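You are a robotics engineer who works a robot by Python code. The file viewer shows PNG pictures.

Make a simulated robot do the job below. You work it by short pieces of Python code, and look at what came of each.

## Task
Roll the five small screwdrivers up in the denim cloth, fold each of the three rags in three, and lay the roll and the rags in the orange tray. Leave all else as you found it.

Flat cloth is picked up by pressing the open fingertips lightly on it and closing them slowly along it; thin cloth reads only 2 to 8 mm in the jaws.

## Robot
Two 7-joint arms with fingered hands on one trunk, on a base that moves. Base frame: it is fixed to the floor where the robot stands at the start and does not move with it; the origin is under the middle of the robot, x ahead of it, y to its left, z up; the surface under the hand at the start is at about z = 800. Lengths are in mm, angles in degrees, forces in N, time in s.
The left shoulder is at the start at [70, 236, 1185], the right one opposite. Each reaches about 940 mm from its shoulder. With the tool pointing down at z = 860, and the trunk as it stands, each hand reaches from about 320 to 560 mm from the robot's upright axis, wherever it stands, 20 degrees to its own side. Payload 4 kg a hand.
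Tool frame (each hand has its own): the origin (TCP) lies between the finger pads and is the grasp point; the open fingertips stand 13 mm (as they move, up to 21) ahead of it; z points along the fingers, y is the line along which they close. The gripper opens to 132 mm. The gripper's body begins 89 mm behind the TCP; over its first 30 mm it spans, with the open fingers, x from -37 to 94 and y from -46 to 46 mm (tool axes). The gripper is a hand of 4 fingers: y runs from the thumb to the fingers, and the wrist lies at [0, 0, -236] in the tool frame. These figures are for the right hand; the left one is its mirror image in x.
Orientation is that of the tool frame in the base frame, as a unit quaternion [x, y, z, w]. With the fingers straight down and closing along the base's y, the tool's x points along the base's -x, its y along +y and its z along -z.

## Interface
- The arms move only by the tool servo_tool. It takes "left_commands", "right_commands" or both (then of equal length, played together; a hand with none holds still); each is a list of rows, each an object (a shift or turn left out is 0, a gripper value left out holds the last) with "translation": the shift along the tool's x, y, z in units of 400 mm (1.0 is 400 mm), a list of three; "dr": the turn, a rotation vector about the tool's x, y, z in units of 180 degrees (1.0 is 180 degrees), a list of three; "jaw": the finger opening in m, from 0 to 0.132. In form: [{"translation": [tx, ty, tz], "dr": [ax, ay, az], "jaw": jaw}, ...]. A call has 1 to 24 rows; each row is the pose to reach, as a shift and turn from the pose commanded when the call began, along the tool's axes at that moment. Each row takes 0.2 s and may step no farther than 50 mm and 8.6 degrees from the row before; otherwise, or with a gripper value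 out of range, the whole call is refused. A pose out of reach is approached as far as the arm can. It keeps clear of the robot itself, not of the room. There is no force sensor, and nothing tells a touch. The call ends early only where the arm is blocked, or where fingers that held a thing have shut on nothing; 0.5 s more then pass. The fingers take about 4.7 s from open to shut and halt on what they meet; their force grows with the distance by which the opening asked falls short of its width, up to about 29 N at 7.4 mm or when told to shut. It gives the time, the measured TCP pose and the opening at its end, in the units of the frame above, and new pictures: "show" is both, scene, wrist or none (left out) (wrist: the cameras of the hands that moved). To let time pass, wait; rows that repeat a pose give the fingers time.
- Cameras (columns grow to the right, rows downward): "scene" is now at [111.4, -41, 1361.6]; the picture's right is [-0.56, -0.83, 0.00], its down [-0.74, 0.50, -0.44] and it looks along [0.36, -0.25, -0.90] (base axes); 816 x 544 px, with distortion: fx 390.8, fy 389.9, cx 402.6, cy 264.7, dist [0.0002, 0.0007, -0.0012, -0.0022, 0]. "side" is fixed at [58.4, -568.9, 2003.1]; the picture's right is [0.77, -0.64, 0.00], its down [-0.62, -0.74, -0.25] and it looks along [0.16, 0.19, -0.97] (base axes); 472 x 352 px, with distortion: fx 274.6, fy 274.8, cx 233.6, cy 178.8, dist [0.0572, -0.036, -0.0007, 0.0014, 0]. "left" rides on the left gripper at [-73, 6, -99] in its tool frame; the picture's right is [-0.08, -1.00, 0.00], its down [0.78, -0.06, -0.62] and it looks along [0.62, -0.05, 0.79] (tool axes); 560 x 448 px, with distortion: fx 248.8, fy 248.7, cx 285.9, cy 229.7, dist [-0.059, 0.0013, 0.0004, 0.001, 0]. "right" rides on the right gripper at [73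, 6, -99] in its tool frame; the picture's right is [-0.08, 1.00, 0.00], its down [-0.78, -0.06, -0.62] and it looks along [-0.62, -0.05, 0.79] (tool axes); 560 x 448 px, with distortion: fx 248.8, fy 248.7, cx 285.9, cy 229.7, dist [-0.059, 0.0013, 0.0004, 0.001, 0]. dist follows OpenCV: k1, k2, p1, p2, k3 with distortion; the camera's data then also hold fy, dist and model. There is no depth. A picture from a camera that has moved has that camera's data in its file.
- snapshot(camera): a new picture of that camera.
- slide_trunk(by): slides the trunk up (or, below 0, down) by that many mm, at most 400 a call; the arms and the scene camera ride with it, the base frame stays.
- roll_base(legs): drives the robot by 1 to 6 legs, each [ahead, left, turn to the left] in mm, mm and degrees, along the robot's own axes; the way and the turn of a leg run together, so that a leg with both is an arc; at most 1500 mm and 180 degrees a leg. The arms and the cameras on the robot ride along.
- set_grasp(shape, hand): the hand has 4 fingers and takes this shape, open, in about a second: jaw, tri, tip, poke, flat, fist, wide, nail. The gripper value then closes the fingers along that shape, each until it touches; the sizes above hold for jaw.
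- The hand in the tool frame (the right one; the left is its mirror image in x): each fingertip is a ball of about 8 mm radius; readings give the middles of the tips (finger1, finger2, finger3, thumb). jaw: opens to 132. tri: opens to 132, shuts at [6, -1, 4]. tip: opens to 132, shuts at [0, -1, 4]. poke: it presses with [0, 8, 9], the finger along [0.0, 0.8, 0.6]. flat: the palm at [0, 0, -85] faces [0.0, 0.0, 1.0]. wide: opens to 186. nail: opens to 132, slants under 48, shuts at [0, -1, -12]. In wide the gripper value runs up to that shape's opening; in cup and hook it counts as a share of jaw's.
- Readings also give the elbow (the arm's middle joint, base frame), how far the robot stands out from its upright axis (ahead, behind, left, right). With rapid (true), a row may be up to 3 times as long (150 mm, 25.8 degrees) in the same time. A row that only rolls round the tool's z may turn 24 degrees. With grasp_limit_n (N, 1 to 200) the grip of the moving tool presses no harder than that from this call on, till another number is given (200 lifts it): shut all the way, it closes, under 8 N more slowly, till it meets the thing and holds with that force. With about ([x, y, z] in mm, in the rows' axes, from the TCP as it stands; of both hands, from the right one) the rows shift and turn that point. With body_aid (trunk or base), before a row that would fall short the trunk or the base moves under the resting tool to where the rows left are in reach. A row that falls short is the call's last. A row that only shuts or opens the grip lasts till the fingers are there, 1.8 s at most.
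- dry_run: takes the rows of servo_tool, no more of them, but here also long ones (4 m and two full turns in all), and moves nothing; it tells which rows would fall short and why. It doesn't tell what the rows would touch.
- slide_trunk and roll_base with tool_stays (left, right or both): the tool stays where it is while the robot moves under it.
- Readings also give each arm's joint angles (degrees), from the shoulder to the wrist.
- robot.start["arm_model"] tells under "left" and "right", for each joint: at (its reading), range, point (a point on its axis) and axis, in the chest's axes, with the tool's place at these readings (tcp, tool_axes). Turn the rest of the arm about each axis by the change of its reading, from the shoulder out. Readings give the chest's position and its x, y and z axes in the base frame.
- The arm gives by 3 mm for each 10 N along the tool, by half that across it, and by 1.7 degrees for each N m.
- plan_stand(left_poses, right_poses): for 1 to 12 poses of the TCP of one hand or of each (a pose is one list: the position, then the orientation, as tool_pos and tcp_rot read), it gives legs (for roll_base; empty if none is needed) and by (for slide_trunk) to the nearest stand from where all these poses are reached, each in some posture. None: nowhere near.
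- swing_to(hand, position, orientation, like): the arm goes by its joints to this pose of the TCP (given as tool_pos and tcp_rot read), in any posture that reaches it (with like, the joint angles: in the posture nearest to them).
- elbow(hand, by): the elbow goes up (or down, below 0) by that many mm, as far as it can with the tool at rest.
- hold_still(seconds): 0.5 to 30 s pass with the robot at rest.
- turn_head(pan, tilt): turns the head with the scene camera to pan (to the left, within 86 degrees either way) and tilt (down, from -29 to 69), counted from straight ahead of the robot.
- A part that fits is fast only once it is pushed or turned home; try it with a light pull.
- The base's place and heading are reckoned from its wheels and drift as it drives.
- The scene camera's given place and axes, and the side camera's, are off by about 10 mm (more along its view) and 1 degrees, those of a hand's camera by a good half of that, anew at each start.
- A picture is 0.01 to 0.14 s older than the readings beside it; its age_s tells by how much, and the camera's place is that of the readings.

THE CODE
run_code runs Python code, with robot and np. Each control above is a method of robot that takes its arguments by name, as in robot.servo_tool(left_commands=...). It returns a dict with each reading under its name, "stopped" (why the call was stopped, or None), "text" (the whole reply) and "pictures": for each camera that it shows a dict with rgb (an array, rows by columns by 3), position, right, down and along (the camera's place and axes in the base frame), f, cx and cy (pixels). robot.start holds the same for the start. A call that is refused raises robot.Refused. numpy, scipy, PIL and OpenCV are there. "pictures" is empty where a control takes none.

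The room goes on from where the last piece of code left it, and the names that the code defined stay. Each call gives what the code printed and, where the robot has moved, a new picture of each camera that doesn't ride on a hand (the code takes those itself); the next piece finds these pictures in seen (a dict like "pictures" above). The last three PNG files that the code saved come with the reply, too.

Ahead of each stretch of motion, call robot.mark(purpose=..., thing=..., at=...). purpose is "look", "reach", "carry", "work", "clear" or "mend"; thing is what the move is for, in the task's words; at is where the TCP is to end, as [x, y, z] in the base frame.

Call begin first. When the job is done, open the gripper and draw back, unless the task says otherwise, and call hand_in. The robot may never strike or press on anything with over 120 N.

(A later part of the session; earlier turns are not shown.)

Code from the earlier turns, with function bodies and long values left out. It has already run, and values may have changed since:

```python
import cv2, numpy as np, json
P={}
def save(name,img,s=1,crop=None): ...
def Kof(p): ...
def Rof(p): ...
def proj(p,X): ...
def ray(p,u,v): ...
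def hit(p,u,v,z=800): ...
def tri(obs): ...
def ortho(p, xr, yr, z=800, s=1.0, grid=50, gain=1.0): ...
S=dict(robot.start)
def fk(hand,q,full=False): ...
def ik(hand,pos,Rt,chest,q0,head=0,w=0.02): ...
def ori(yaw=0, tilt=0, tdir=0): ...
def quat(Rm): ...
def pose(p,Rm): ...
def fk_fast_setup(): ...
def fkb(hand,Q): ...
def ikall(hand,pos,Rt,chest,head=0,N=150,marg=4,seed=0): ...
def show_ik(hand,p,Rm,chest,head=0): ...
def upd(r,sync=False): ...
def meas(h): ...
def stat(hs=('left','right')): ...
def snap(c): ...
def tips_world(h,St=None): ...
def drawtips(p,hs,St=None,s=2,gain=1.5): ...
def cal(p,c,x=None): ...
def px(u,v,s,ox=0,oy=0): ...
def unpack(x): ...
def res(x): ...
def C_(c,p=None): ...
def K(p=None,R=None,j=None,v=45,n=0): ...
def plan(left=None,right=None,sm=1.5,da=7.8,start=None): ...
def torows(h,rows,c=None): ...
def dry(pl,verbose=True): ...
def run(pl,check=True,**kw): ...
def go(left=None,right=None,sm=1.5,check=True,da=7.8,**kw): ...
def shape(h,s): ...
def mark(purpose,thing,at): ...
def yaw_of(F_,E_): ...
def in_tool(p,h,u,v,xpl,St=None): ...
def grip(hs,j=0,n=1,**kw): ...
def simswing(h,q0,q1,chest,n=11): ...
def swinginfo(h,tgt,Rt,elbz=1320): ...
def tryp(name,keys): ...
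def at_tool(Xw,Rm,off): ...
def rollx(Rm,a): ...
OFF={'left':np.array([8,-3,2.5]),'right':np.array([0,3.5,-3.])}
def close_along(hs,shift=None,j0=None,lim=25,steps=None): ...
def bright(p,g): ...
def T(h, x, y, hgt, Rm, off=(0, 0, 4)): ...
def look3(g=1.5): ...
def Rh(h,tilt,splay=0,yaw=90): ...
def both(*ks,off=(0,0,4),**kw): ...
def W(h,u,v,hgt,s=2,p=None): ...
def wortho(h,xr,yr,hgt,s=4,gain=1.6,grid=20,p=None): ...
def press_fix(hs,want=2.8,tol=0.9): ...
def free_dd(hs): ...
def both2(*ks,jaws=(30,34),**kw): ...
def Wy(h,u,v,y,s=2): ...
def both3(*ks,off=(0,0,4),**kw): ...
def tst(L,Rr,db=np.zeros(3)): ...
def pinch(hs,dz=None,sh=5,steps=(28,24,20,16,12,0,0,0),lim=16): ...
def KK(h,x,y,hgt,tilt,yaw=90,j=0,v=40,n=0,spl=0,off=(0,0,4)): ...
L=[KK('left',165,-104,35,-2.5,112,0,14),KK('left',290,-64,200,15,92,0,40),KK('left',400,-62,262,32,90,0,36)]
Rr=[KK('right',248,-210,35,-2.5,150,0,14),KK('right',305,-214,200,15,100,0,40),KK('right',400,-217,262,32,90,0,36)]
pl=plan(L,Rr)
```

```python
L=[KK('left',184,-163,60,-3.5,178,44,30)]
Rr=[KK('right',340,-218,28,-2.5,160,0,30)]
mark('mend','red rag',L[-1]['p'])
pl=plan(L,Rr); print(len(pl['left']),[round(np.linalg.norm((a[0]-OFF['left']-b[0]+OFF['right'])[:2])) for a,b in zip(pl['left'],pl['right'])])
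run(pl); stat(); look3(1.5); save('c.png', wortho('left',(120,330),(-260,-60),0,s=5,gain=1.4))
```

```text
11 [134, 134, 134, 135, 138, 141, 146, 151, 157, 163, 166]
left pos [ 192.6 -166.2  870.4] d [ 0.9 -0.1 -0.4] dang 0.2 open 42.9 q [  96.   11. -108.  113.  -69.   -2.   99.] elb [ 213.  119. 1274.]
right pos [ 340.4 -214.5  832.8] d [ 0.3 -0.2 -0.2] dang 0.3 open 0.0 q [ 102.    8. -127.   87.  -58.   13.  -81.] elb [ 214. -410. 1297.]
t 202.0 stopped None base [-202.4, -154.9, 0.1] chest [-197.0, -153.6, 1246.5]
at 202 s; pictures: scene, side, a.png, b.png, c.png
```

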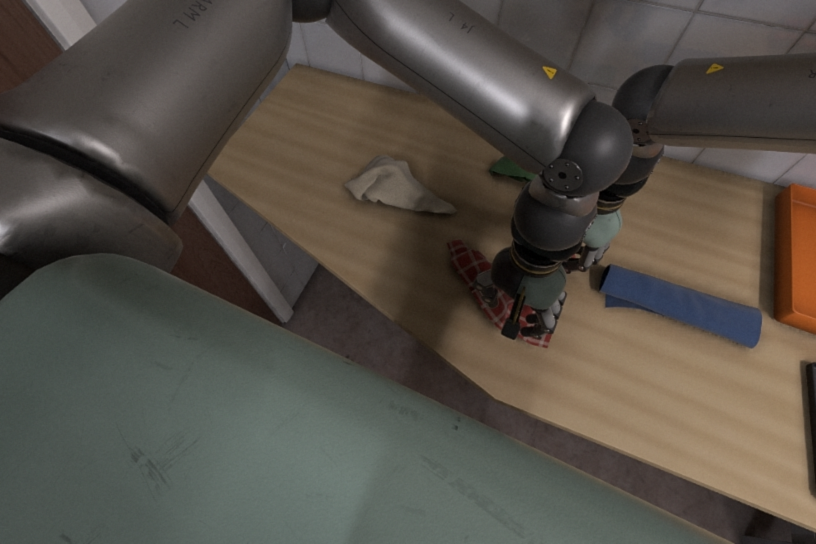

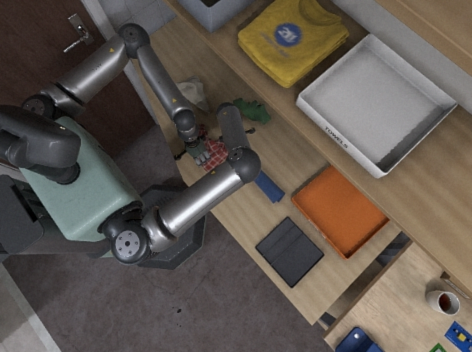

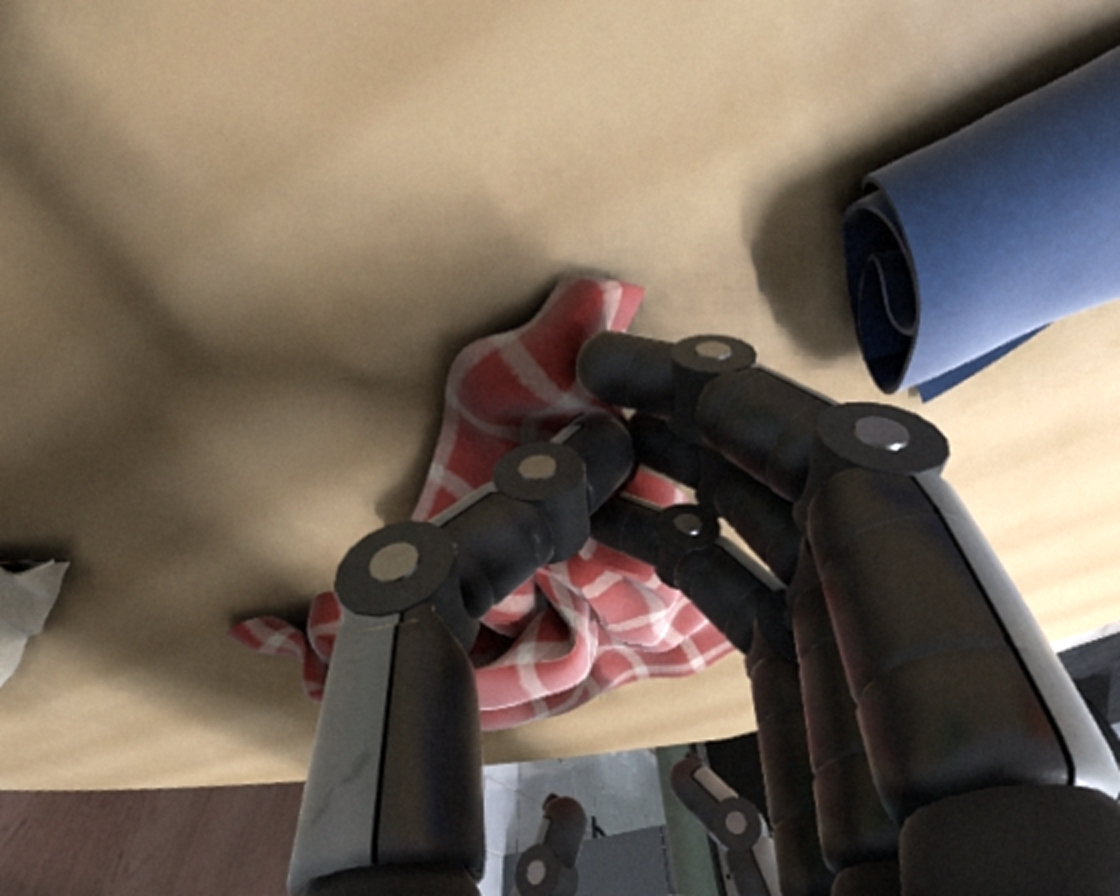

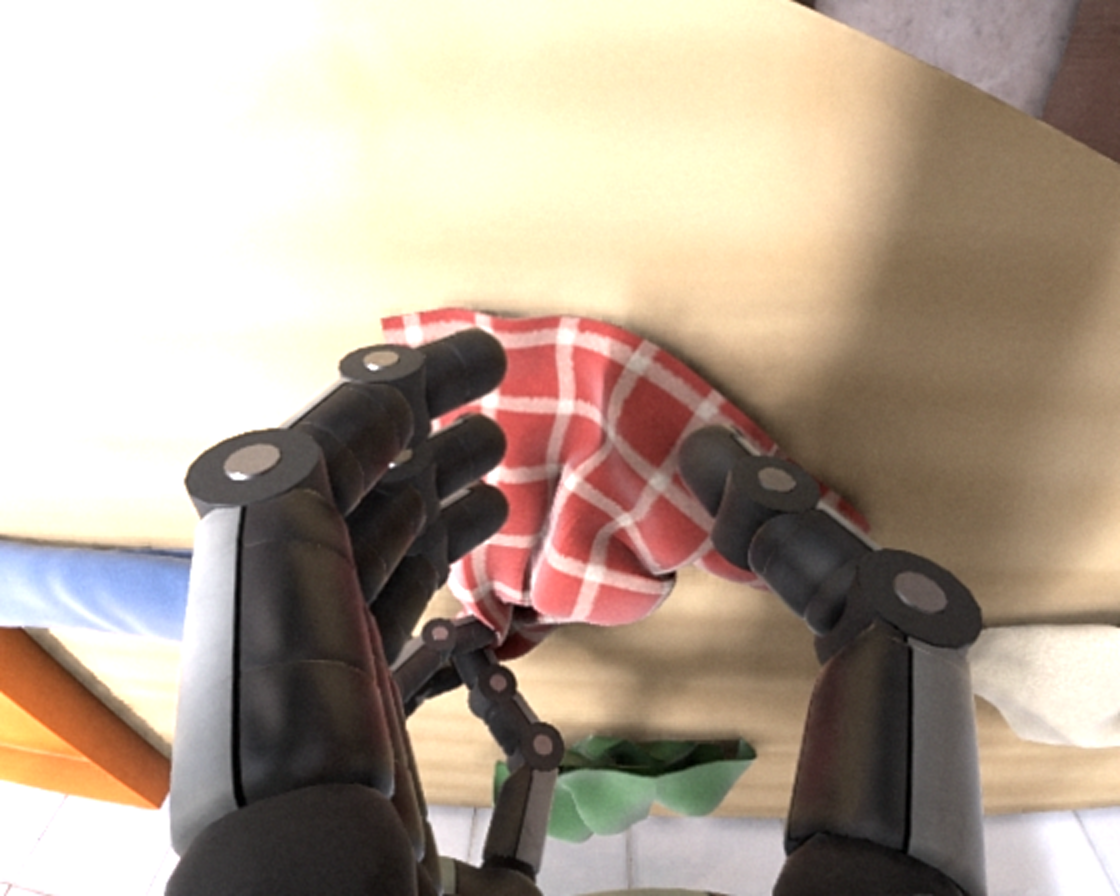

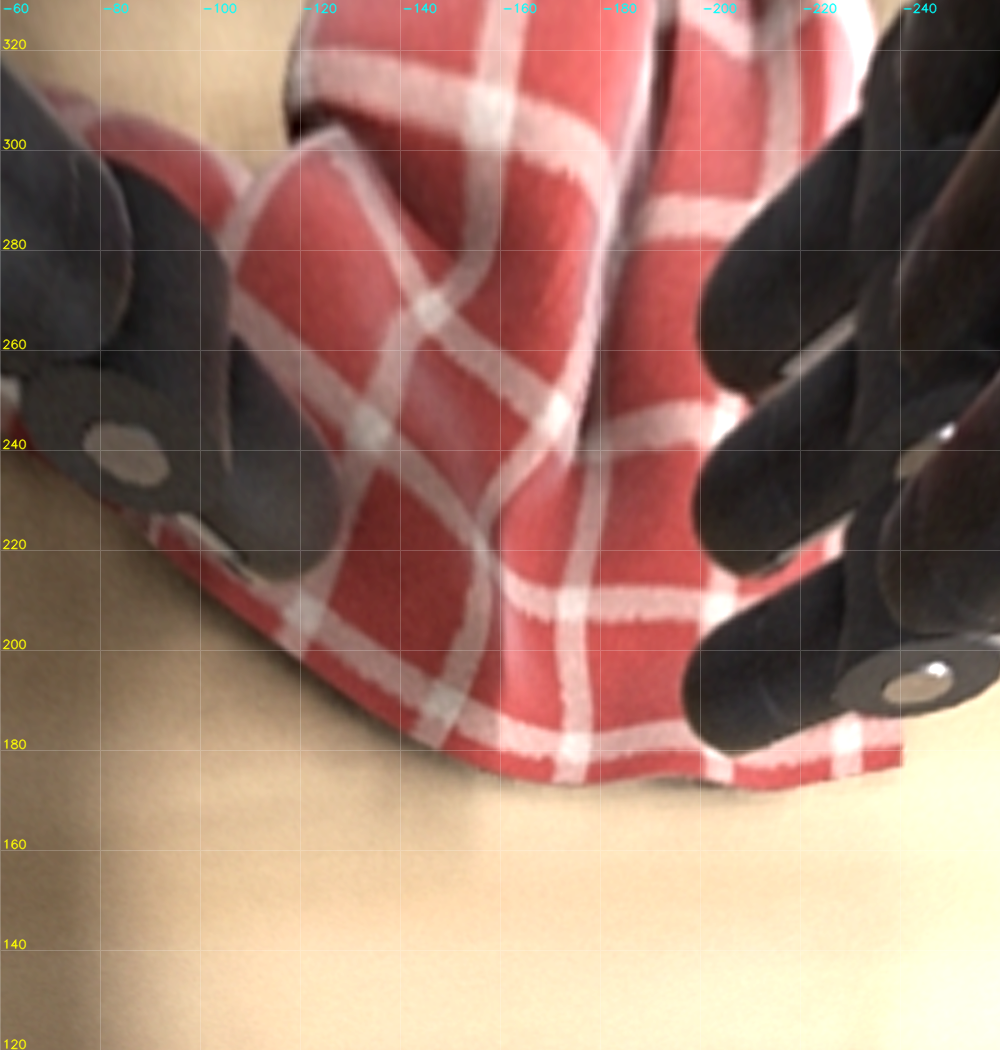

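```python
L=[KK('left',200,-203,18,-3.5,178,43,30),KK('left',200,-203,2.0,-3.5,178,43,7)]
mark('mend','red rag',L[-1]['p'])
go(left=L); stat(['left']); snap('left'); save('a.png',bright(P['left'],1.2),2); print(S['left_fingertips'])
```

```text
left pos [ 208.  -206.   817.2] d [0.3 0.1 4.4] dang 0.7 open 43.3 q [  90.    3. -111.  100.  -66.   -4.   94.] elb [ 215.   72. 1235.]
t 203.6 stopped None base [-202.4, -154.8, 0.1] chest [-197.9, -153.8, 1246.9]
[[-22.5, 29.9, 5.3], [0.3, 29.7, 5.0], [22.4, 30.1, 6.0], [0.2, -30.7, 3.2]]
at 204 s; pictures: scene, side, a.png
```

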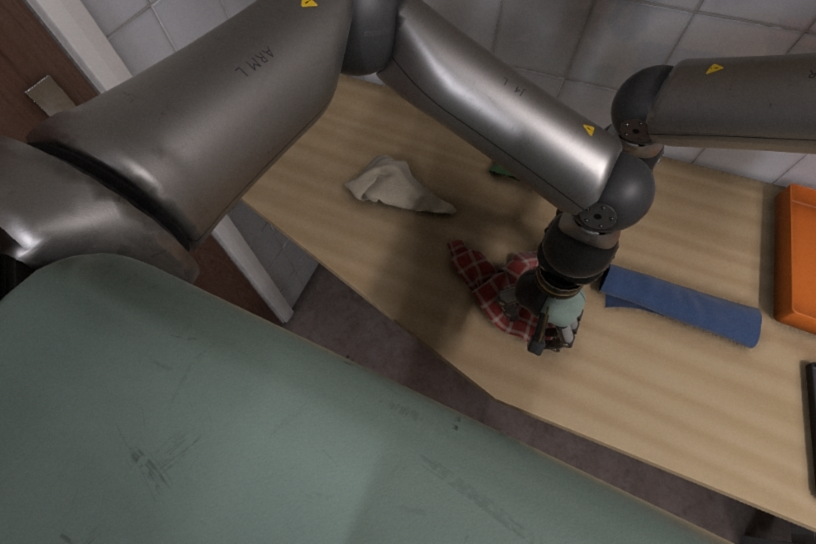

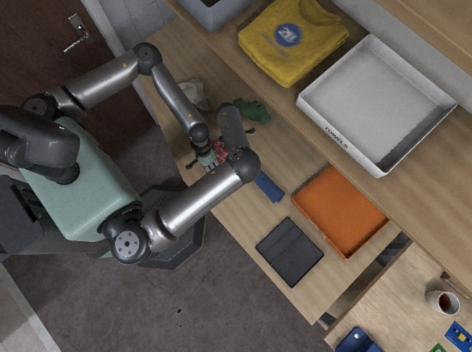

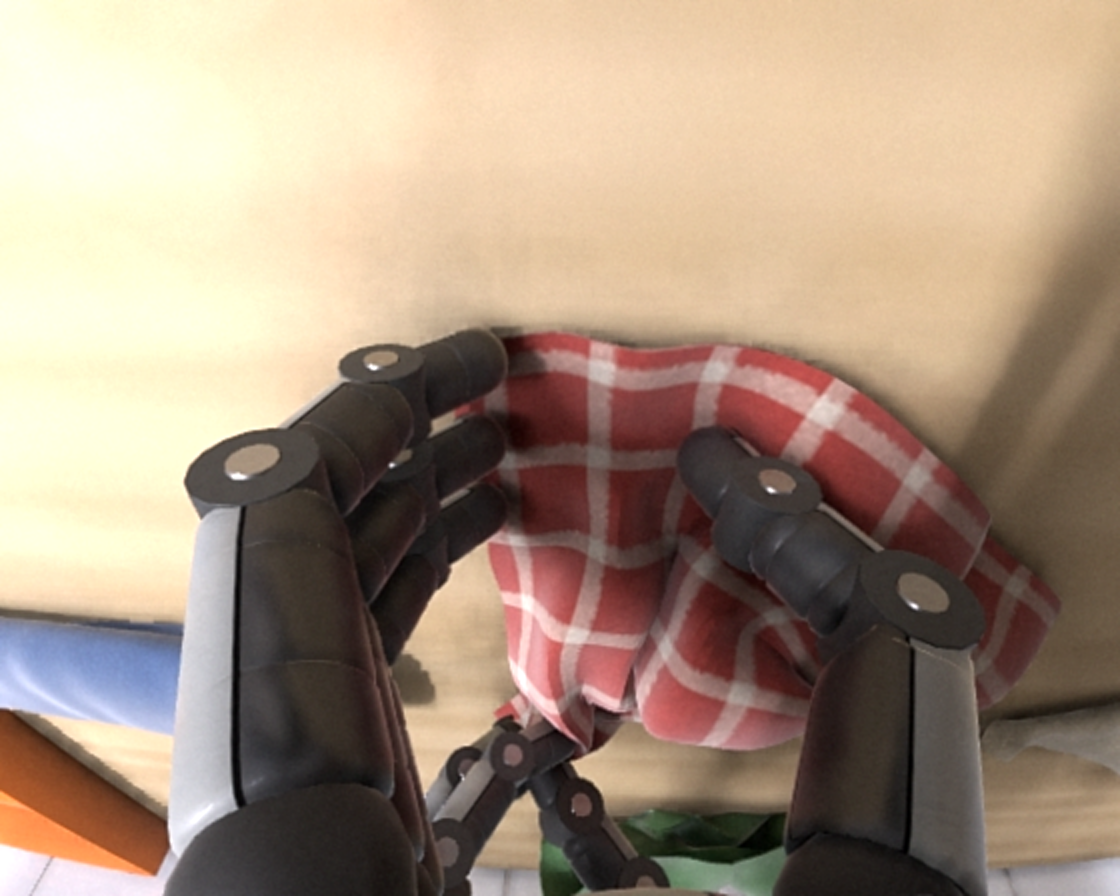

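```python
pinch(['left'],dz={'left':0.6},sh=8,steps=(40,36,32,28,24,20,16,12,0,0,0),lim=14)
stat(['left']); look3(1.3); print(S['left_fingertips'])
```

```text
left pos [ 208.5 -199.   815.4] d [ 0.5 -0.9  2. ] dang 0.1 open 6.8 q [  90.    4. -112.  102.  -65.   -5.   94.] elb [ 215.   82. 1234.]
t 207.3 stopped None base [-202.4, -154.9, 0.1] chest [-197.1, -154.1, 1246.4]
[[-23.4, 5.1, 3.5], [0.2, 13.8, 4.6], [23.7, 6.4, 3.0], [0.5, -5.6, -0.3]]
at 208 s; pictures: scene, side, a.png, b.png
```

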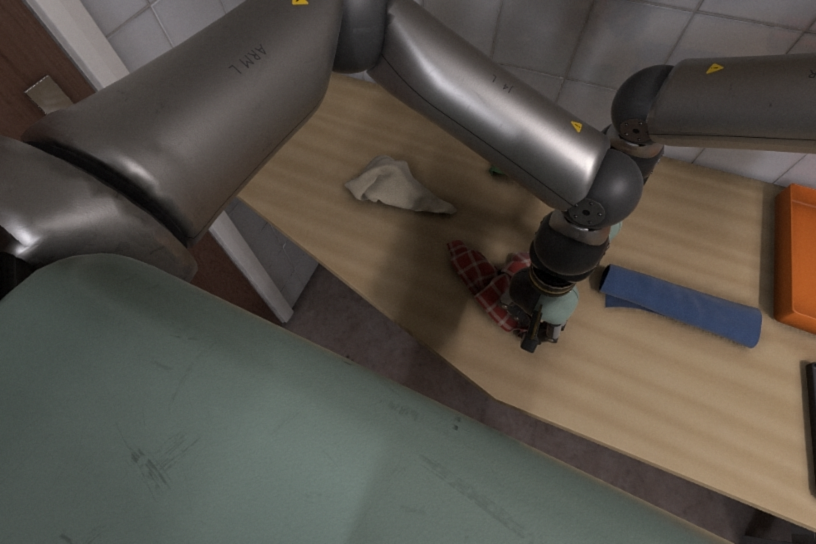

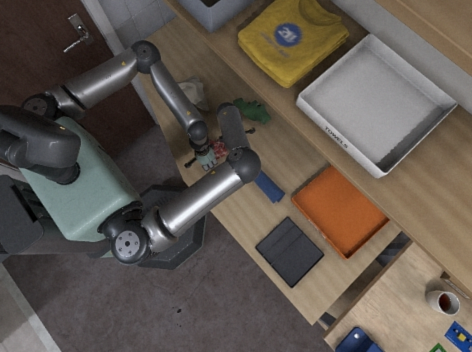

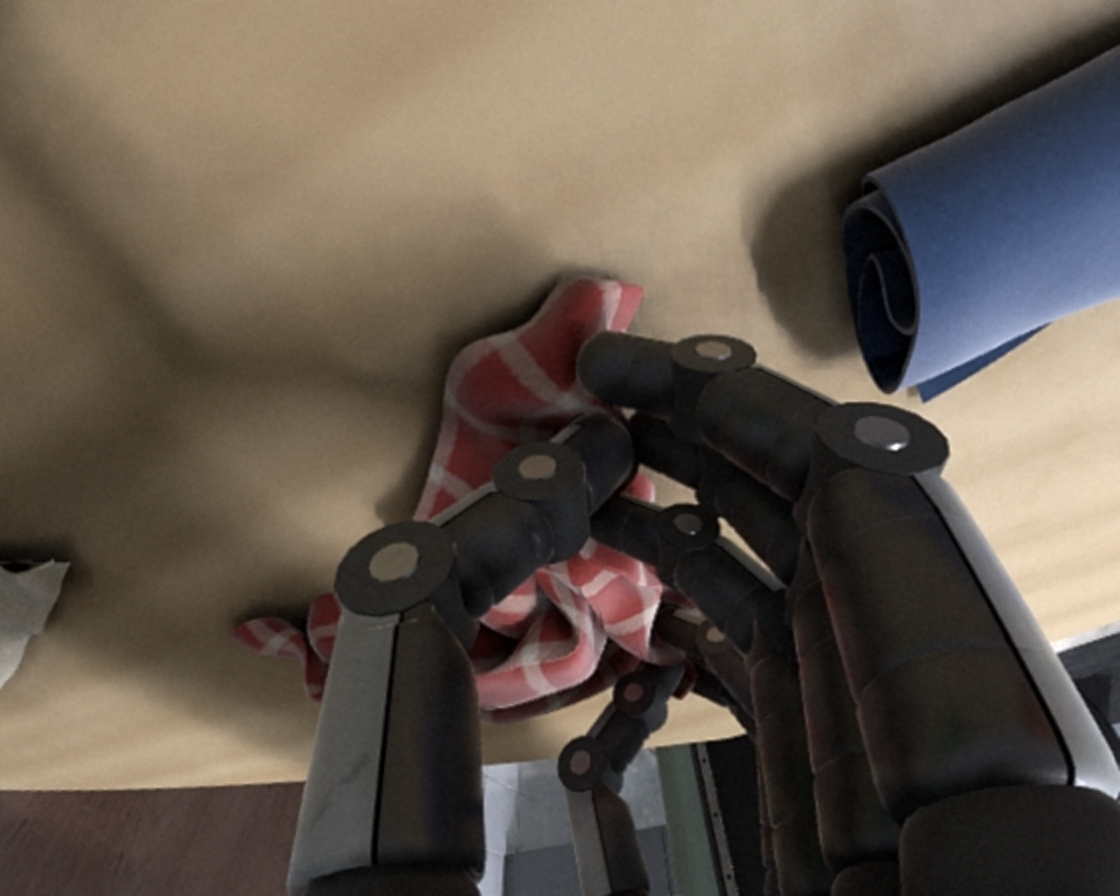

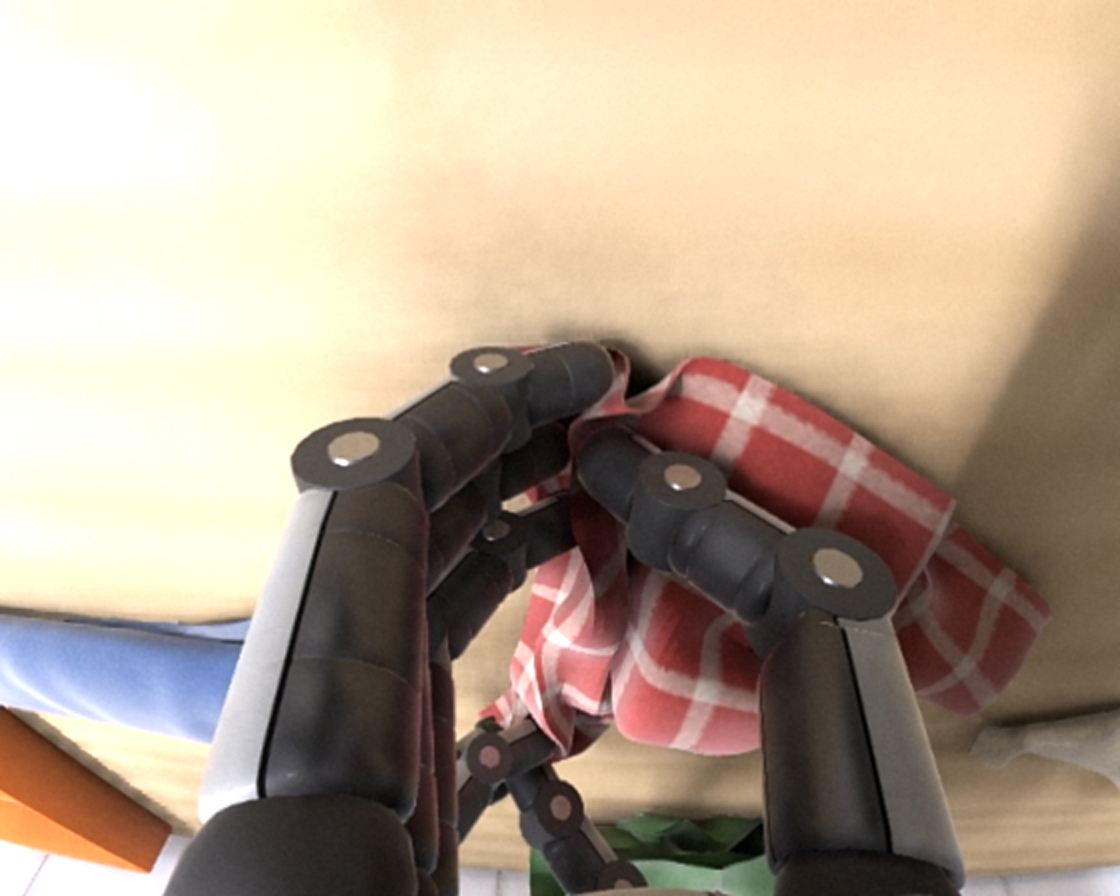

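```python
def pair(cx,cy,hgt,head,sp,tilt,j=0,v=40,n=0,dyl=0,dyr=0,hr=None,spl=0,off=(0,0,4)):
    # head: heading of the thumb direction (0 = +x); left hand lies at head+90
    u=np.array([-np.sin(np.radians(head)),np.cos(np.radians(head))])*sp/2
    return (KK('left',cx+u[0],cy+u[1],hgt,tilt,90+head+dyl,j,v,n,spl,off),KK('right',cx-u[0],cy-u[1],hgt if hr is None else hr,tilt,90+head+dyr,j,v,n,spl,off))
def pplan(ks,**kw): return plan([k[0] for k in ks],[k[1] for k in ks],**kw)
def spac(pl): return [round(np.linalg.norm(a[0]-OFF['left']-b[0]+OFF['right'])) for a,b in zip(pl['left'],pl['right'])]
ks=[pair(271,-205,35,81,143,-2.5,v=12,dyl=5,dyr=-10,hr=45),pair(285,-185,110,54,148,0,dyr=-5),pair(325,-160,195,26,150,13),pair(400,-140,262,0,152,32,v=36)]
pl=pplan(ks); print(spac(pl))
mark('work','red rag',ks[-1][0]['p'])
run(pl); stat(); look3(1.4); save('c.png',bright(P['scene'],1.3),2)
```

```text
[144, 144, 144, 143, 141, 142, 145, 146, 145, 145, 146, 148, 147, 147, 148, 150, 152]
left pos [ 406.2  -67.6 1072.3] d [ 0.6 -0.3  0.1] dang 0.4 open 0.0 q [ 128.   20. -120.  110.  -62.   -4.   -3.] elb [ 140.  177. 1441.]
right pos [ 398.3 -211.2 1066.7] d [0.4 1.3 0.3] dang 0.3 open 0.0 q [ 119.   20. -109.  109.  -72.   -9.   -2.] elb [ 168. -479. 1402.]
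t 211.5 stopped None base [-202.4, -154.9, 0.1] chest [-196.9, -153.7, 1246.4]
at 214 s; pictures: scene, side, a.png, b.png, c.png
```

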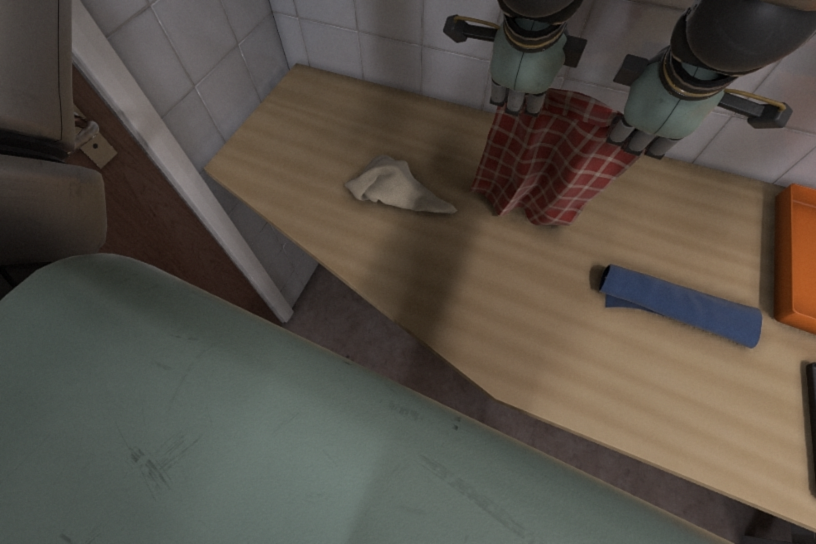

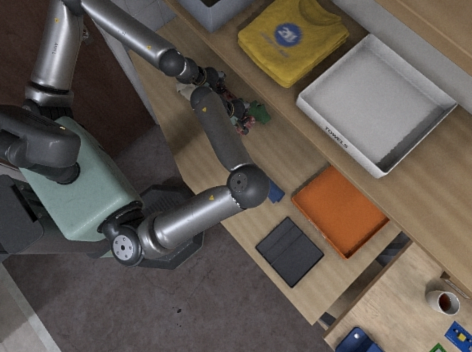

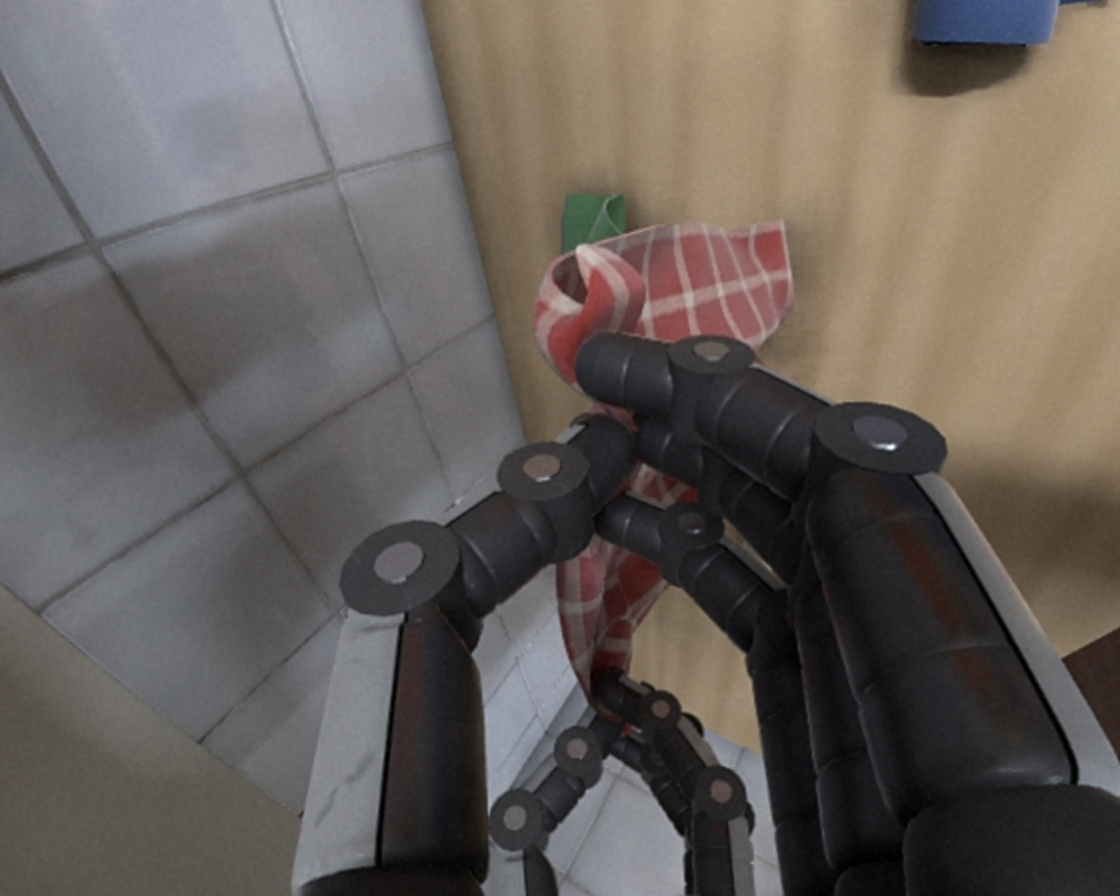

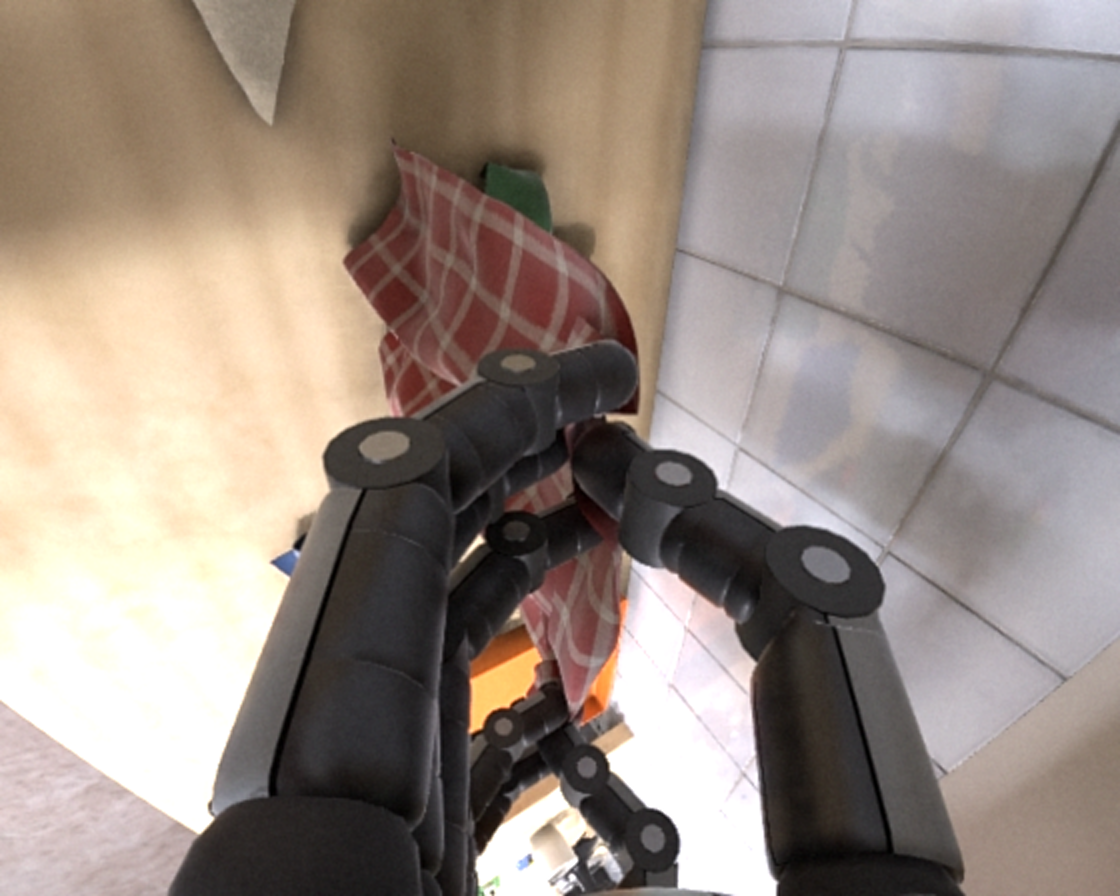

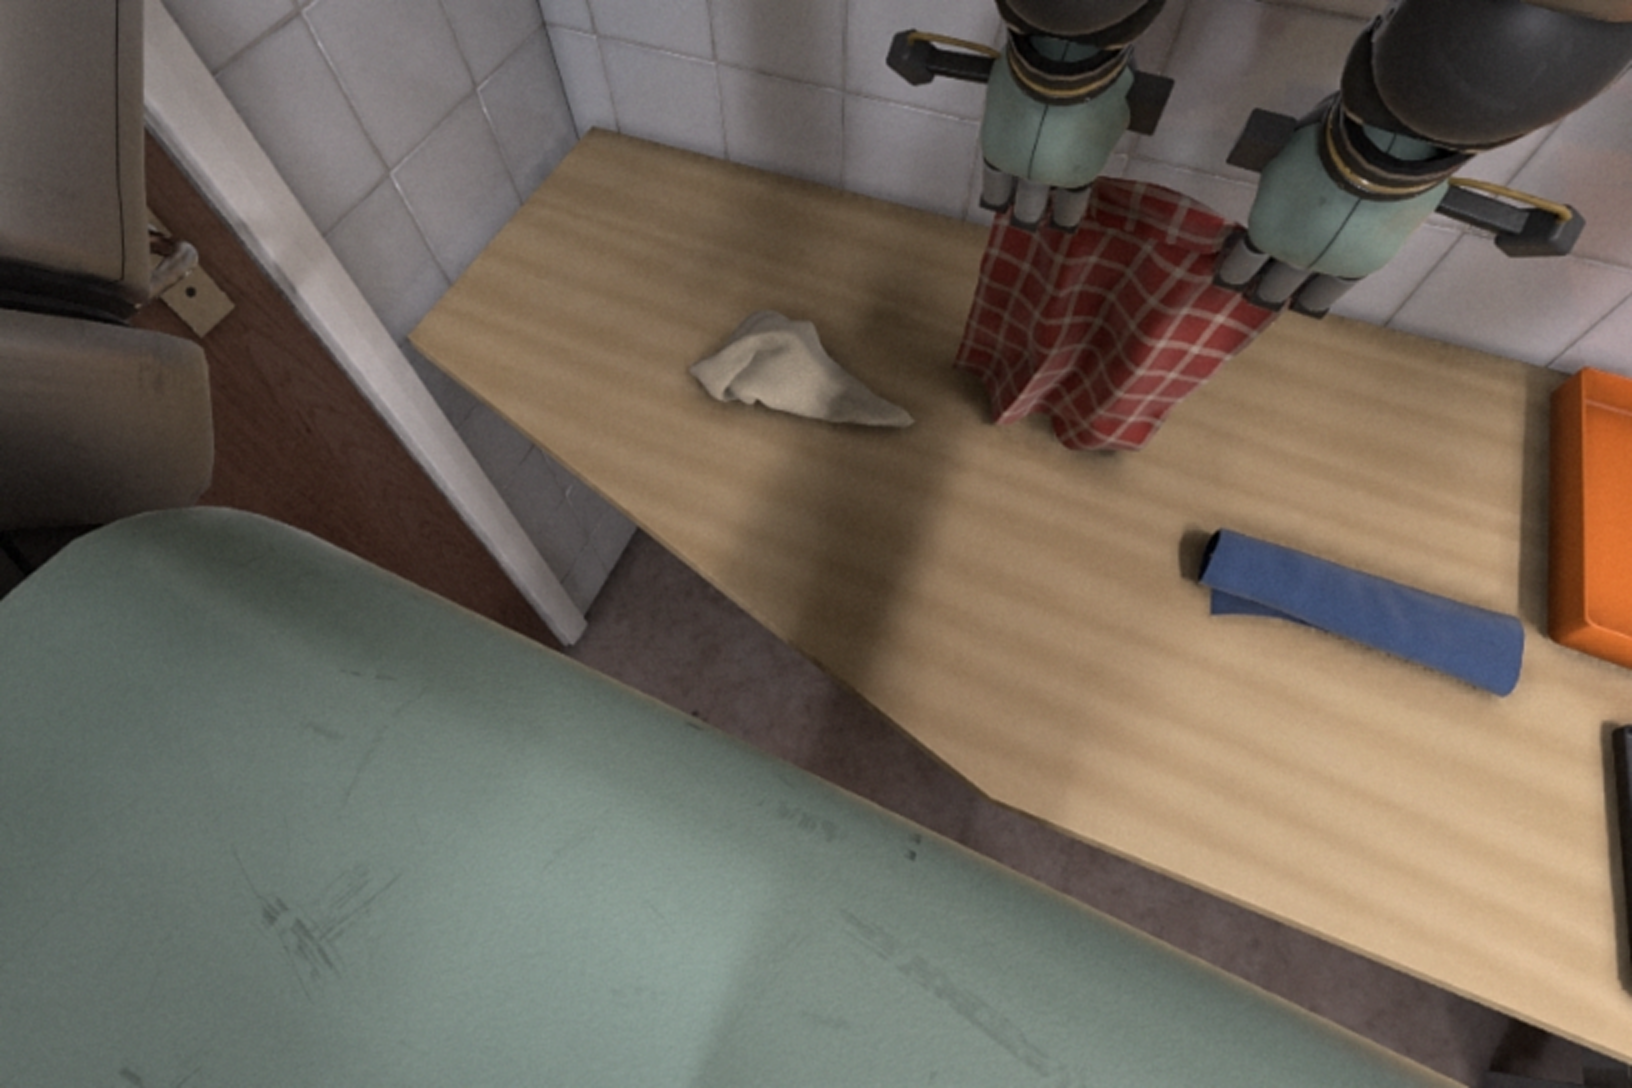

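```python
save('a.png',bright(P['scene'],1.9),6,crop=(460,70,660,240))
print(tri([(C_('scene'),*px(1140,449,2)),(C_('right'),*px(783,221,2))]))
print(tri([(C_('scene'),*px(995,425,2)),(C_('left'),*px(345,262,2))]))
print(tri([(C_('scene'),*px(957,362,2)),(C_('left'),*px(395,143,2))]))
print(S['left_fingertips'],S['right_fingertips'])
```

```text
(array([ 414.1, -210.2,  832.9]), array([0.7, 0.7]))
(array([395.6, -83.1, 822.8]), array([2.3, 2.3]))
(array([431.1, -23.4, 844.6]), array([2.9, 2.9]))
[[-22.9, 0.2, 3.7], [-0.1, 14.4, 6.9], [22.2, 1.2, 2.8], [0.0, -4.5, 0.8]] [[22.0, 1.1, 1.6], [-0.1, 13.1, 6.7], [-22.9, 1.7, 3.7], [0.1, -1.7, 0.7]]
at 214 s; pictures: a.png
```

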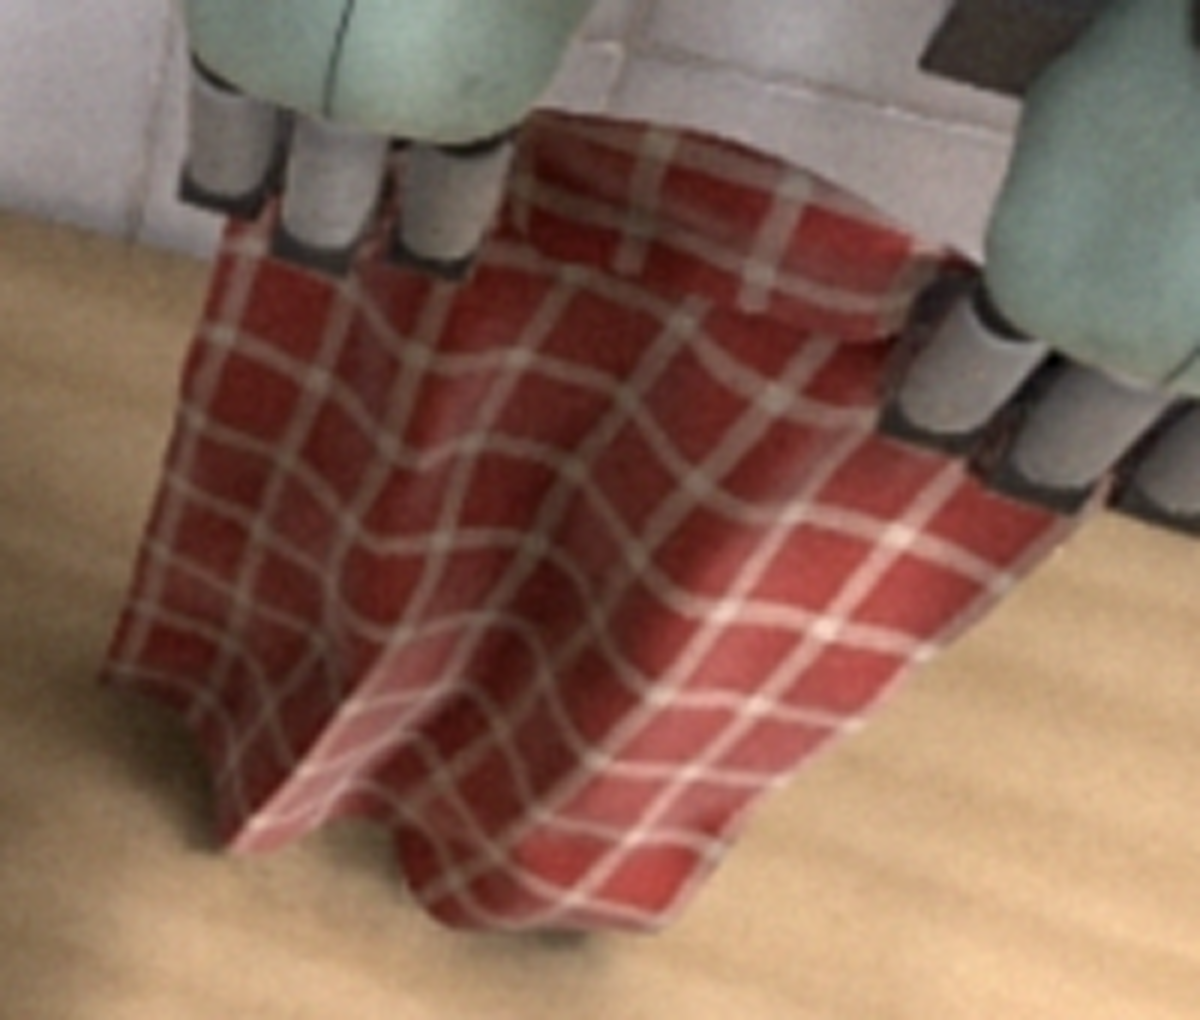

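```python
ks=[pair(445,-140,248,0,160,40,v=25),pair(425,-140,208,0,162,36,v=30),pair(250,-140,45,0,162,6,v=36),pair(203,-140,11,0,162,-3,v=18)]
pl=pplan(ks); print(spac(pl))
mark('work','red rag',ks[-1][0]['p'])
run(pl); stat(); look3(1.4); save('c.png',bright(P['scene'],1.3),2)
```

```text
[153, 157, 160, 161, 162, 162, 162, 162, 162, 162, 162, 162, 162, 162, 162]
left pos [212.3 -62.2 822. ] d [1.4 0.1 0.2] dang 0.2 open 0.0 q [ 102.   18. -127.  114.  -55.    1.    1.] elb [ 201.  168. 1298.]
right pos [ 204.1 -215.5  816.4] d [0.9 2.  0.4] dang 0.5 open 0.0 q [  94.   18. -117.  112.  -64.   -4.    2.] elb [ 208. -469. 1257.]
t 218.3 stopped None base [-202.4, -154.9, 0.1] chest [-197.5, -153.3, 1245.7]
at 218 s; pictures: scene, side, a.png, b.png, c.png
```

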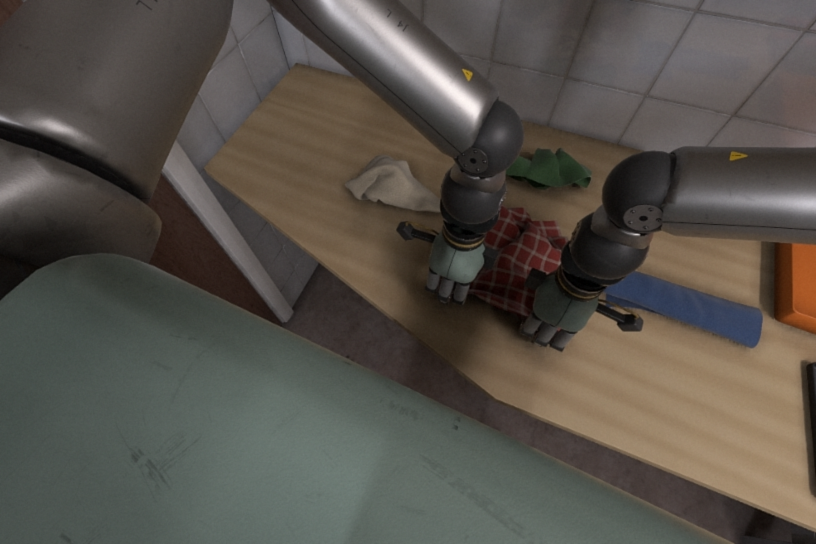

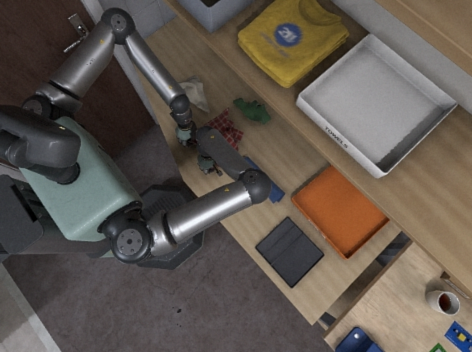

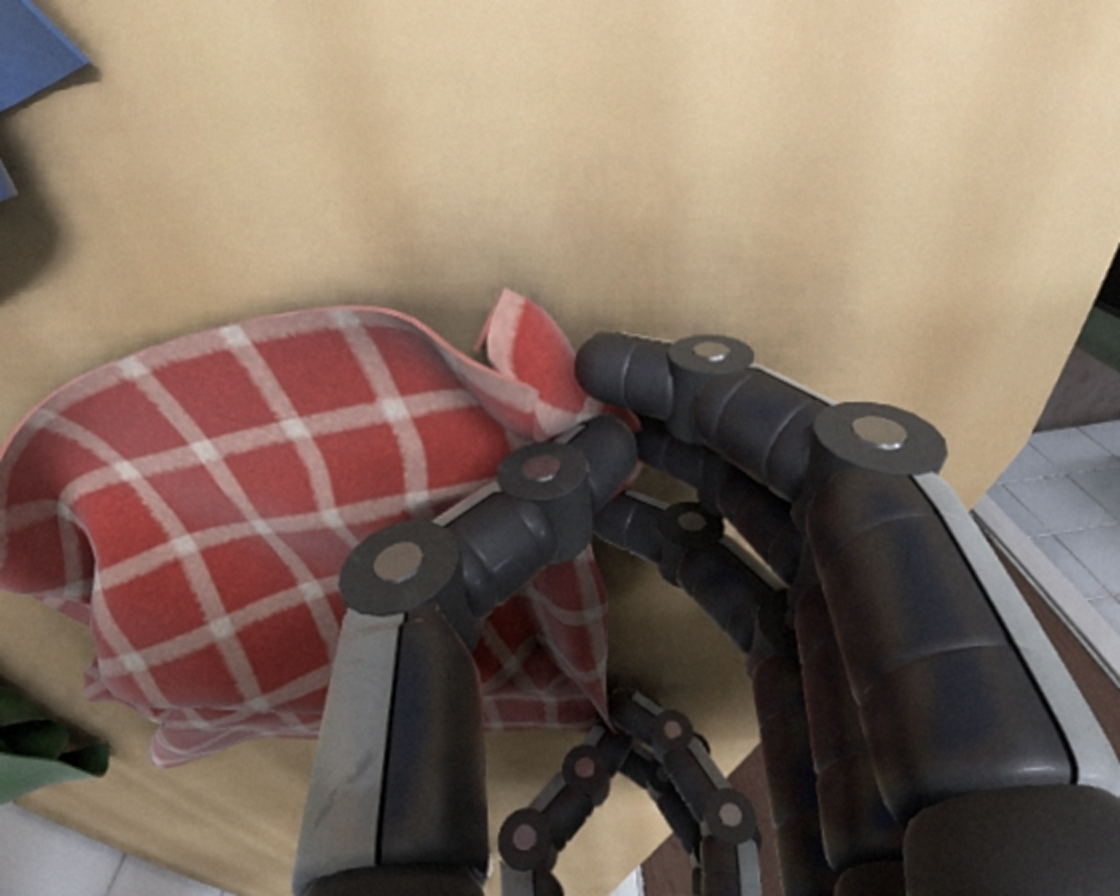

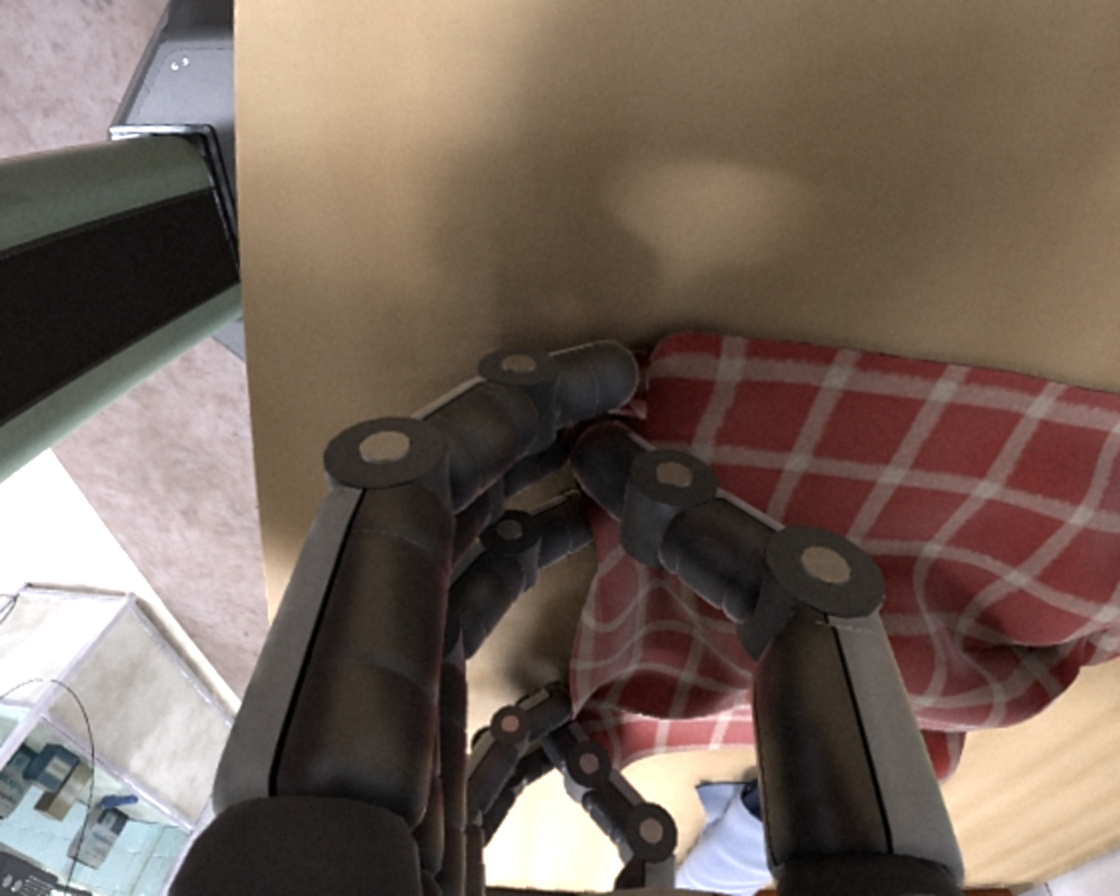

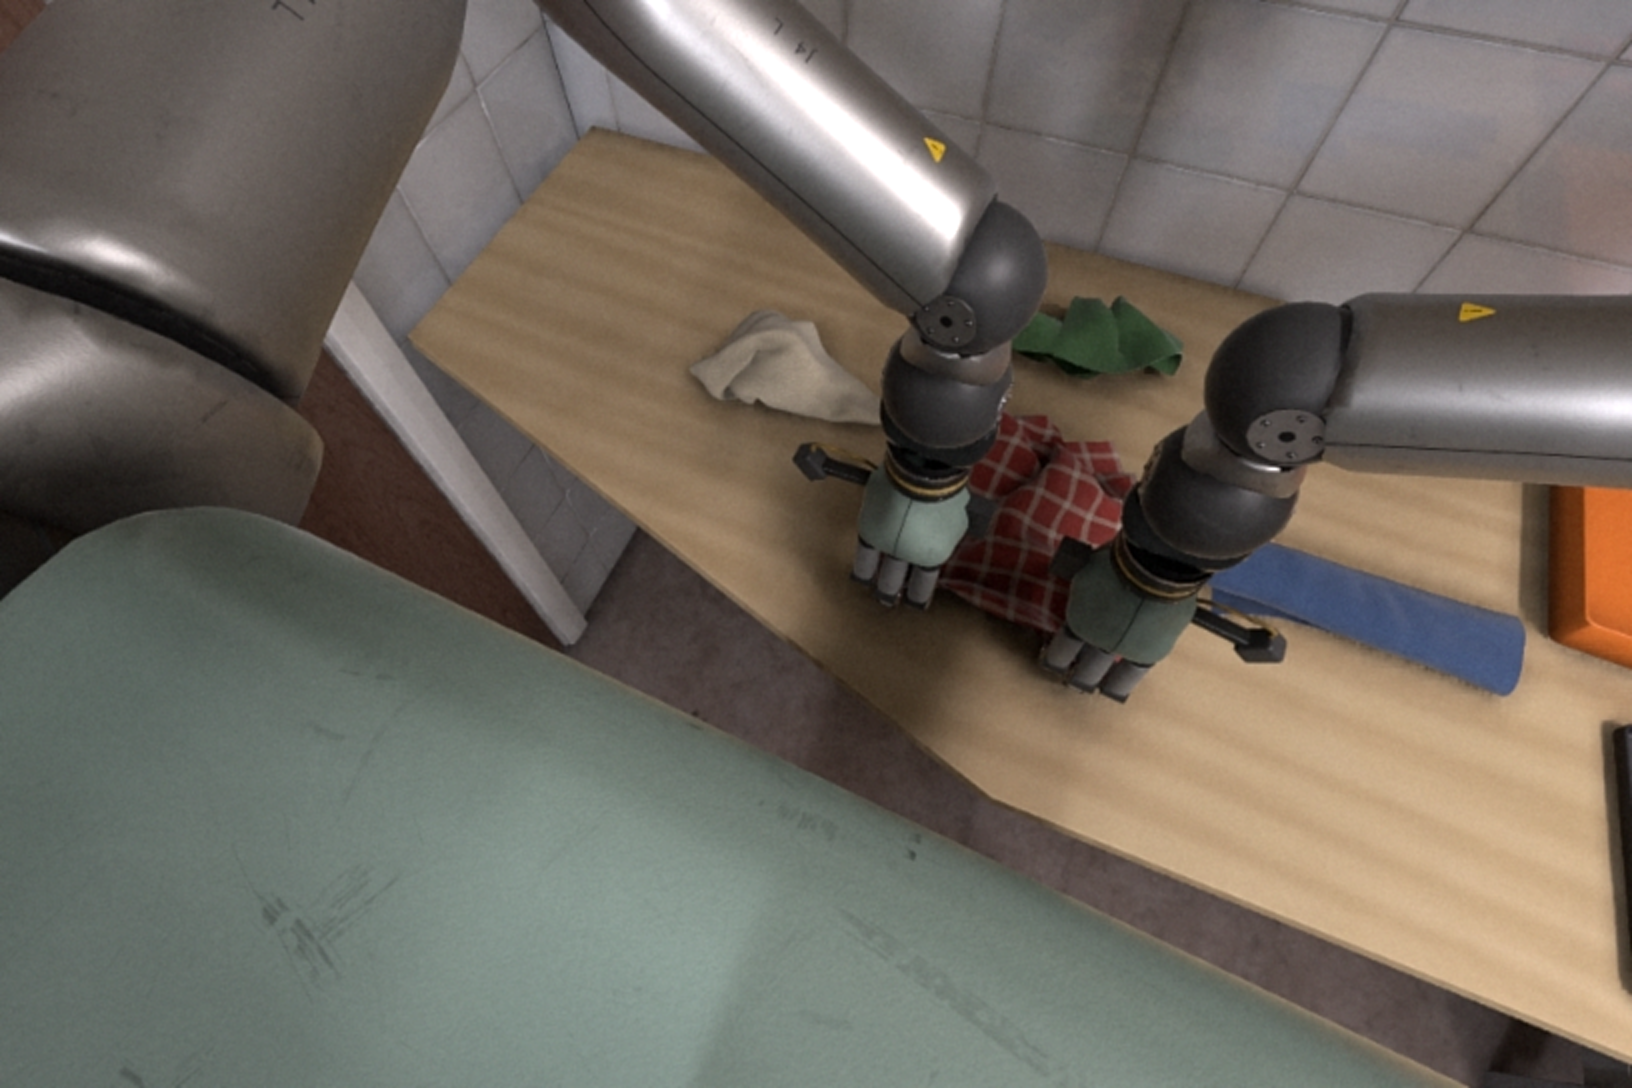

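```python
ks=[pair(196,-140,38,0,162,-24,v=18),pair(222,-140,13,0,162,-20,v=14)]
pl=pplan(ks); print(len(pl['left']))
mark('work','red rag',ks[-1][0]['p'])
run(pl); stat(); look3(1.4); save('c.png',bright(P['scene'],1.6),4,crop=(400,170,640,380))
```

```text
7
left pos [232.6 -62.9 824. ] d [ 1.6 -0.6  0.4] dang 0.3 open 0.0 q [  99.   14. -127.   94.  -59.   26.  -12.] elb [ 208.  145. 1283.]
right pos [ 223.9 -215.9  817.7] d [ 0.5  1.6 -0.1] dang 0.3 open 0.0 q [  92.   14. -117.   92.  -68.   21.  -13.] elb [ 213. -447. 1246.]
t 220.1 stopped None base [-202.4, -154.9, 0.1] chest [-196.6, -153.8, 1245.6]
at 220 s; pictures: scene, side, a.png, b.png, c.png
```

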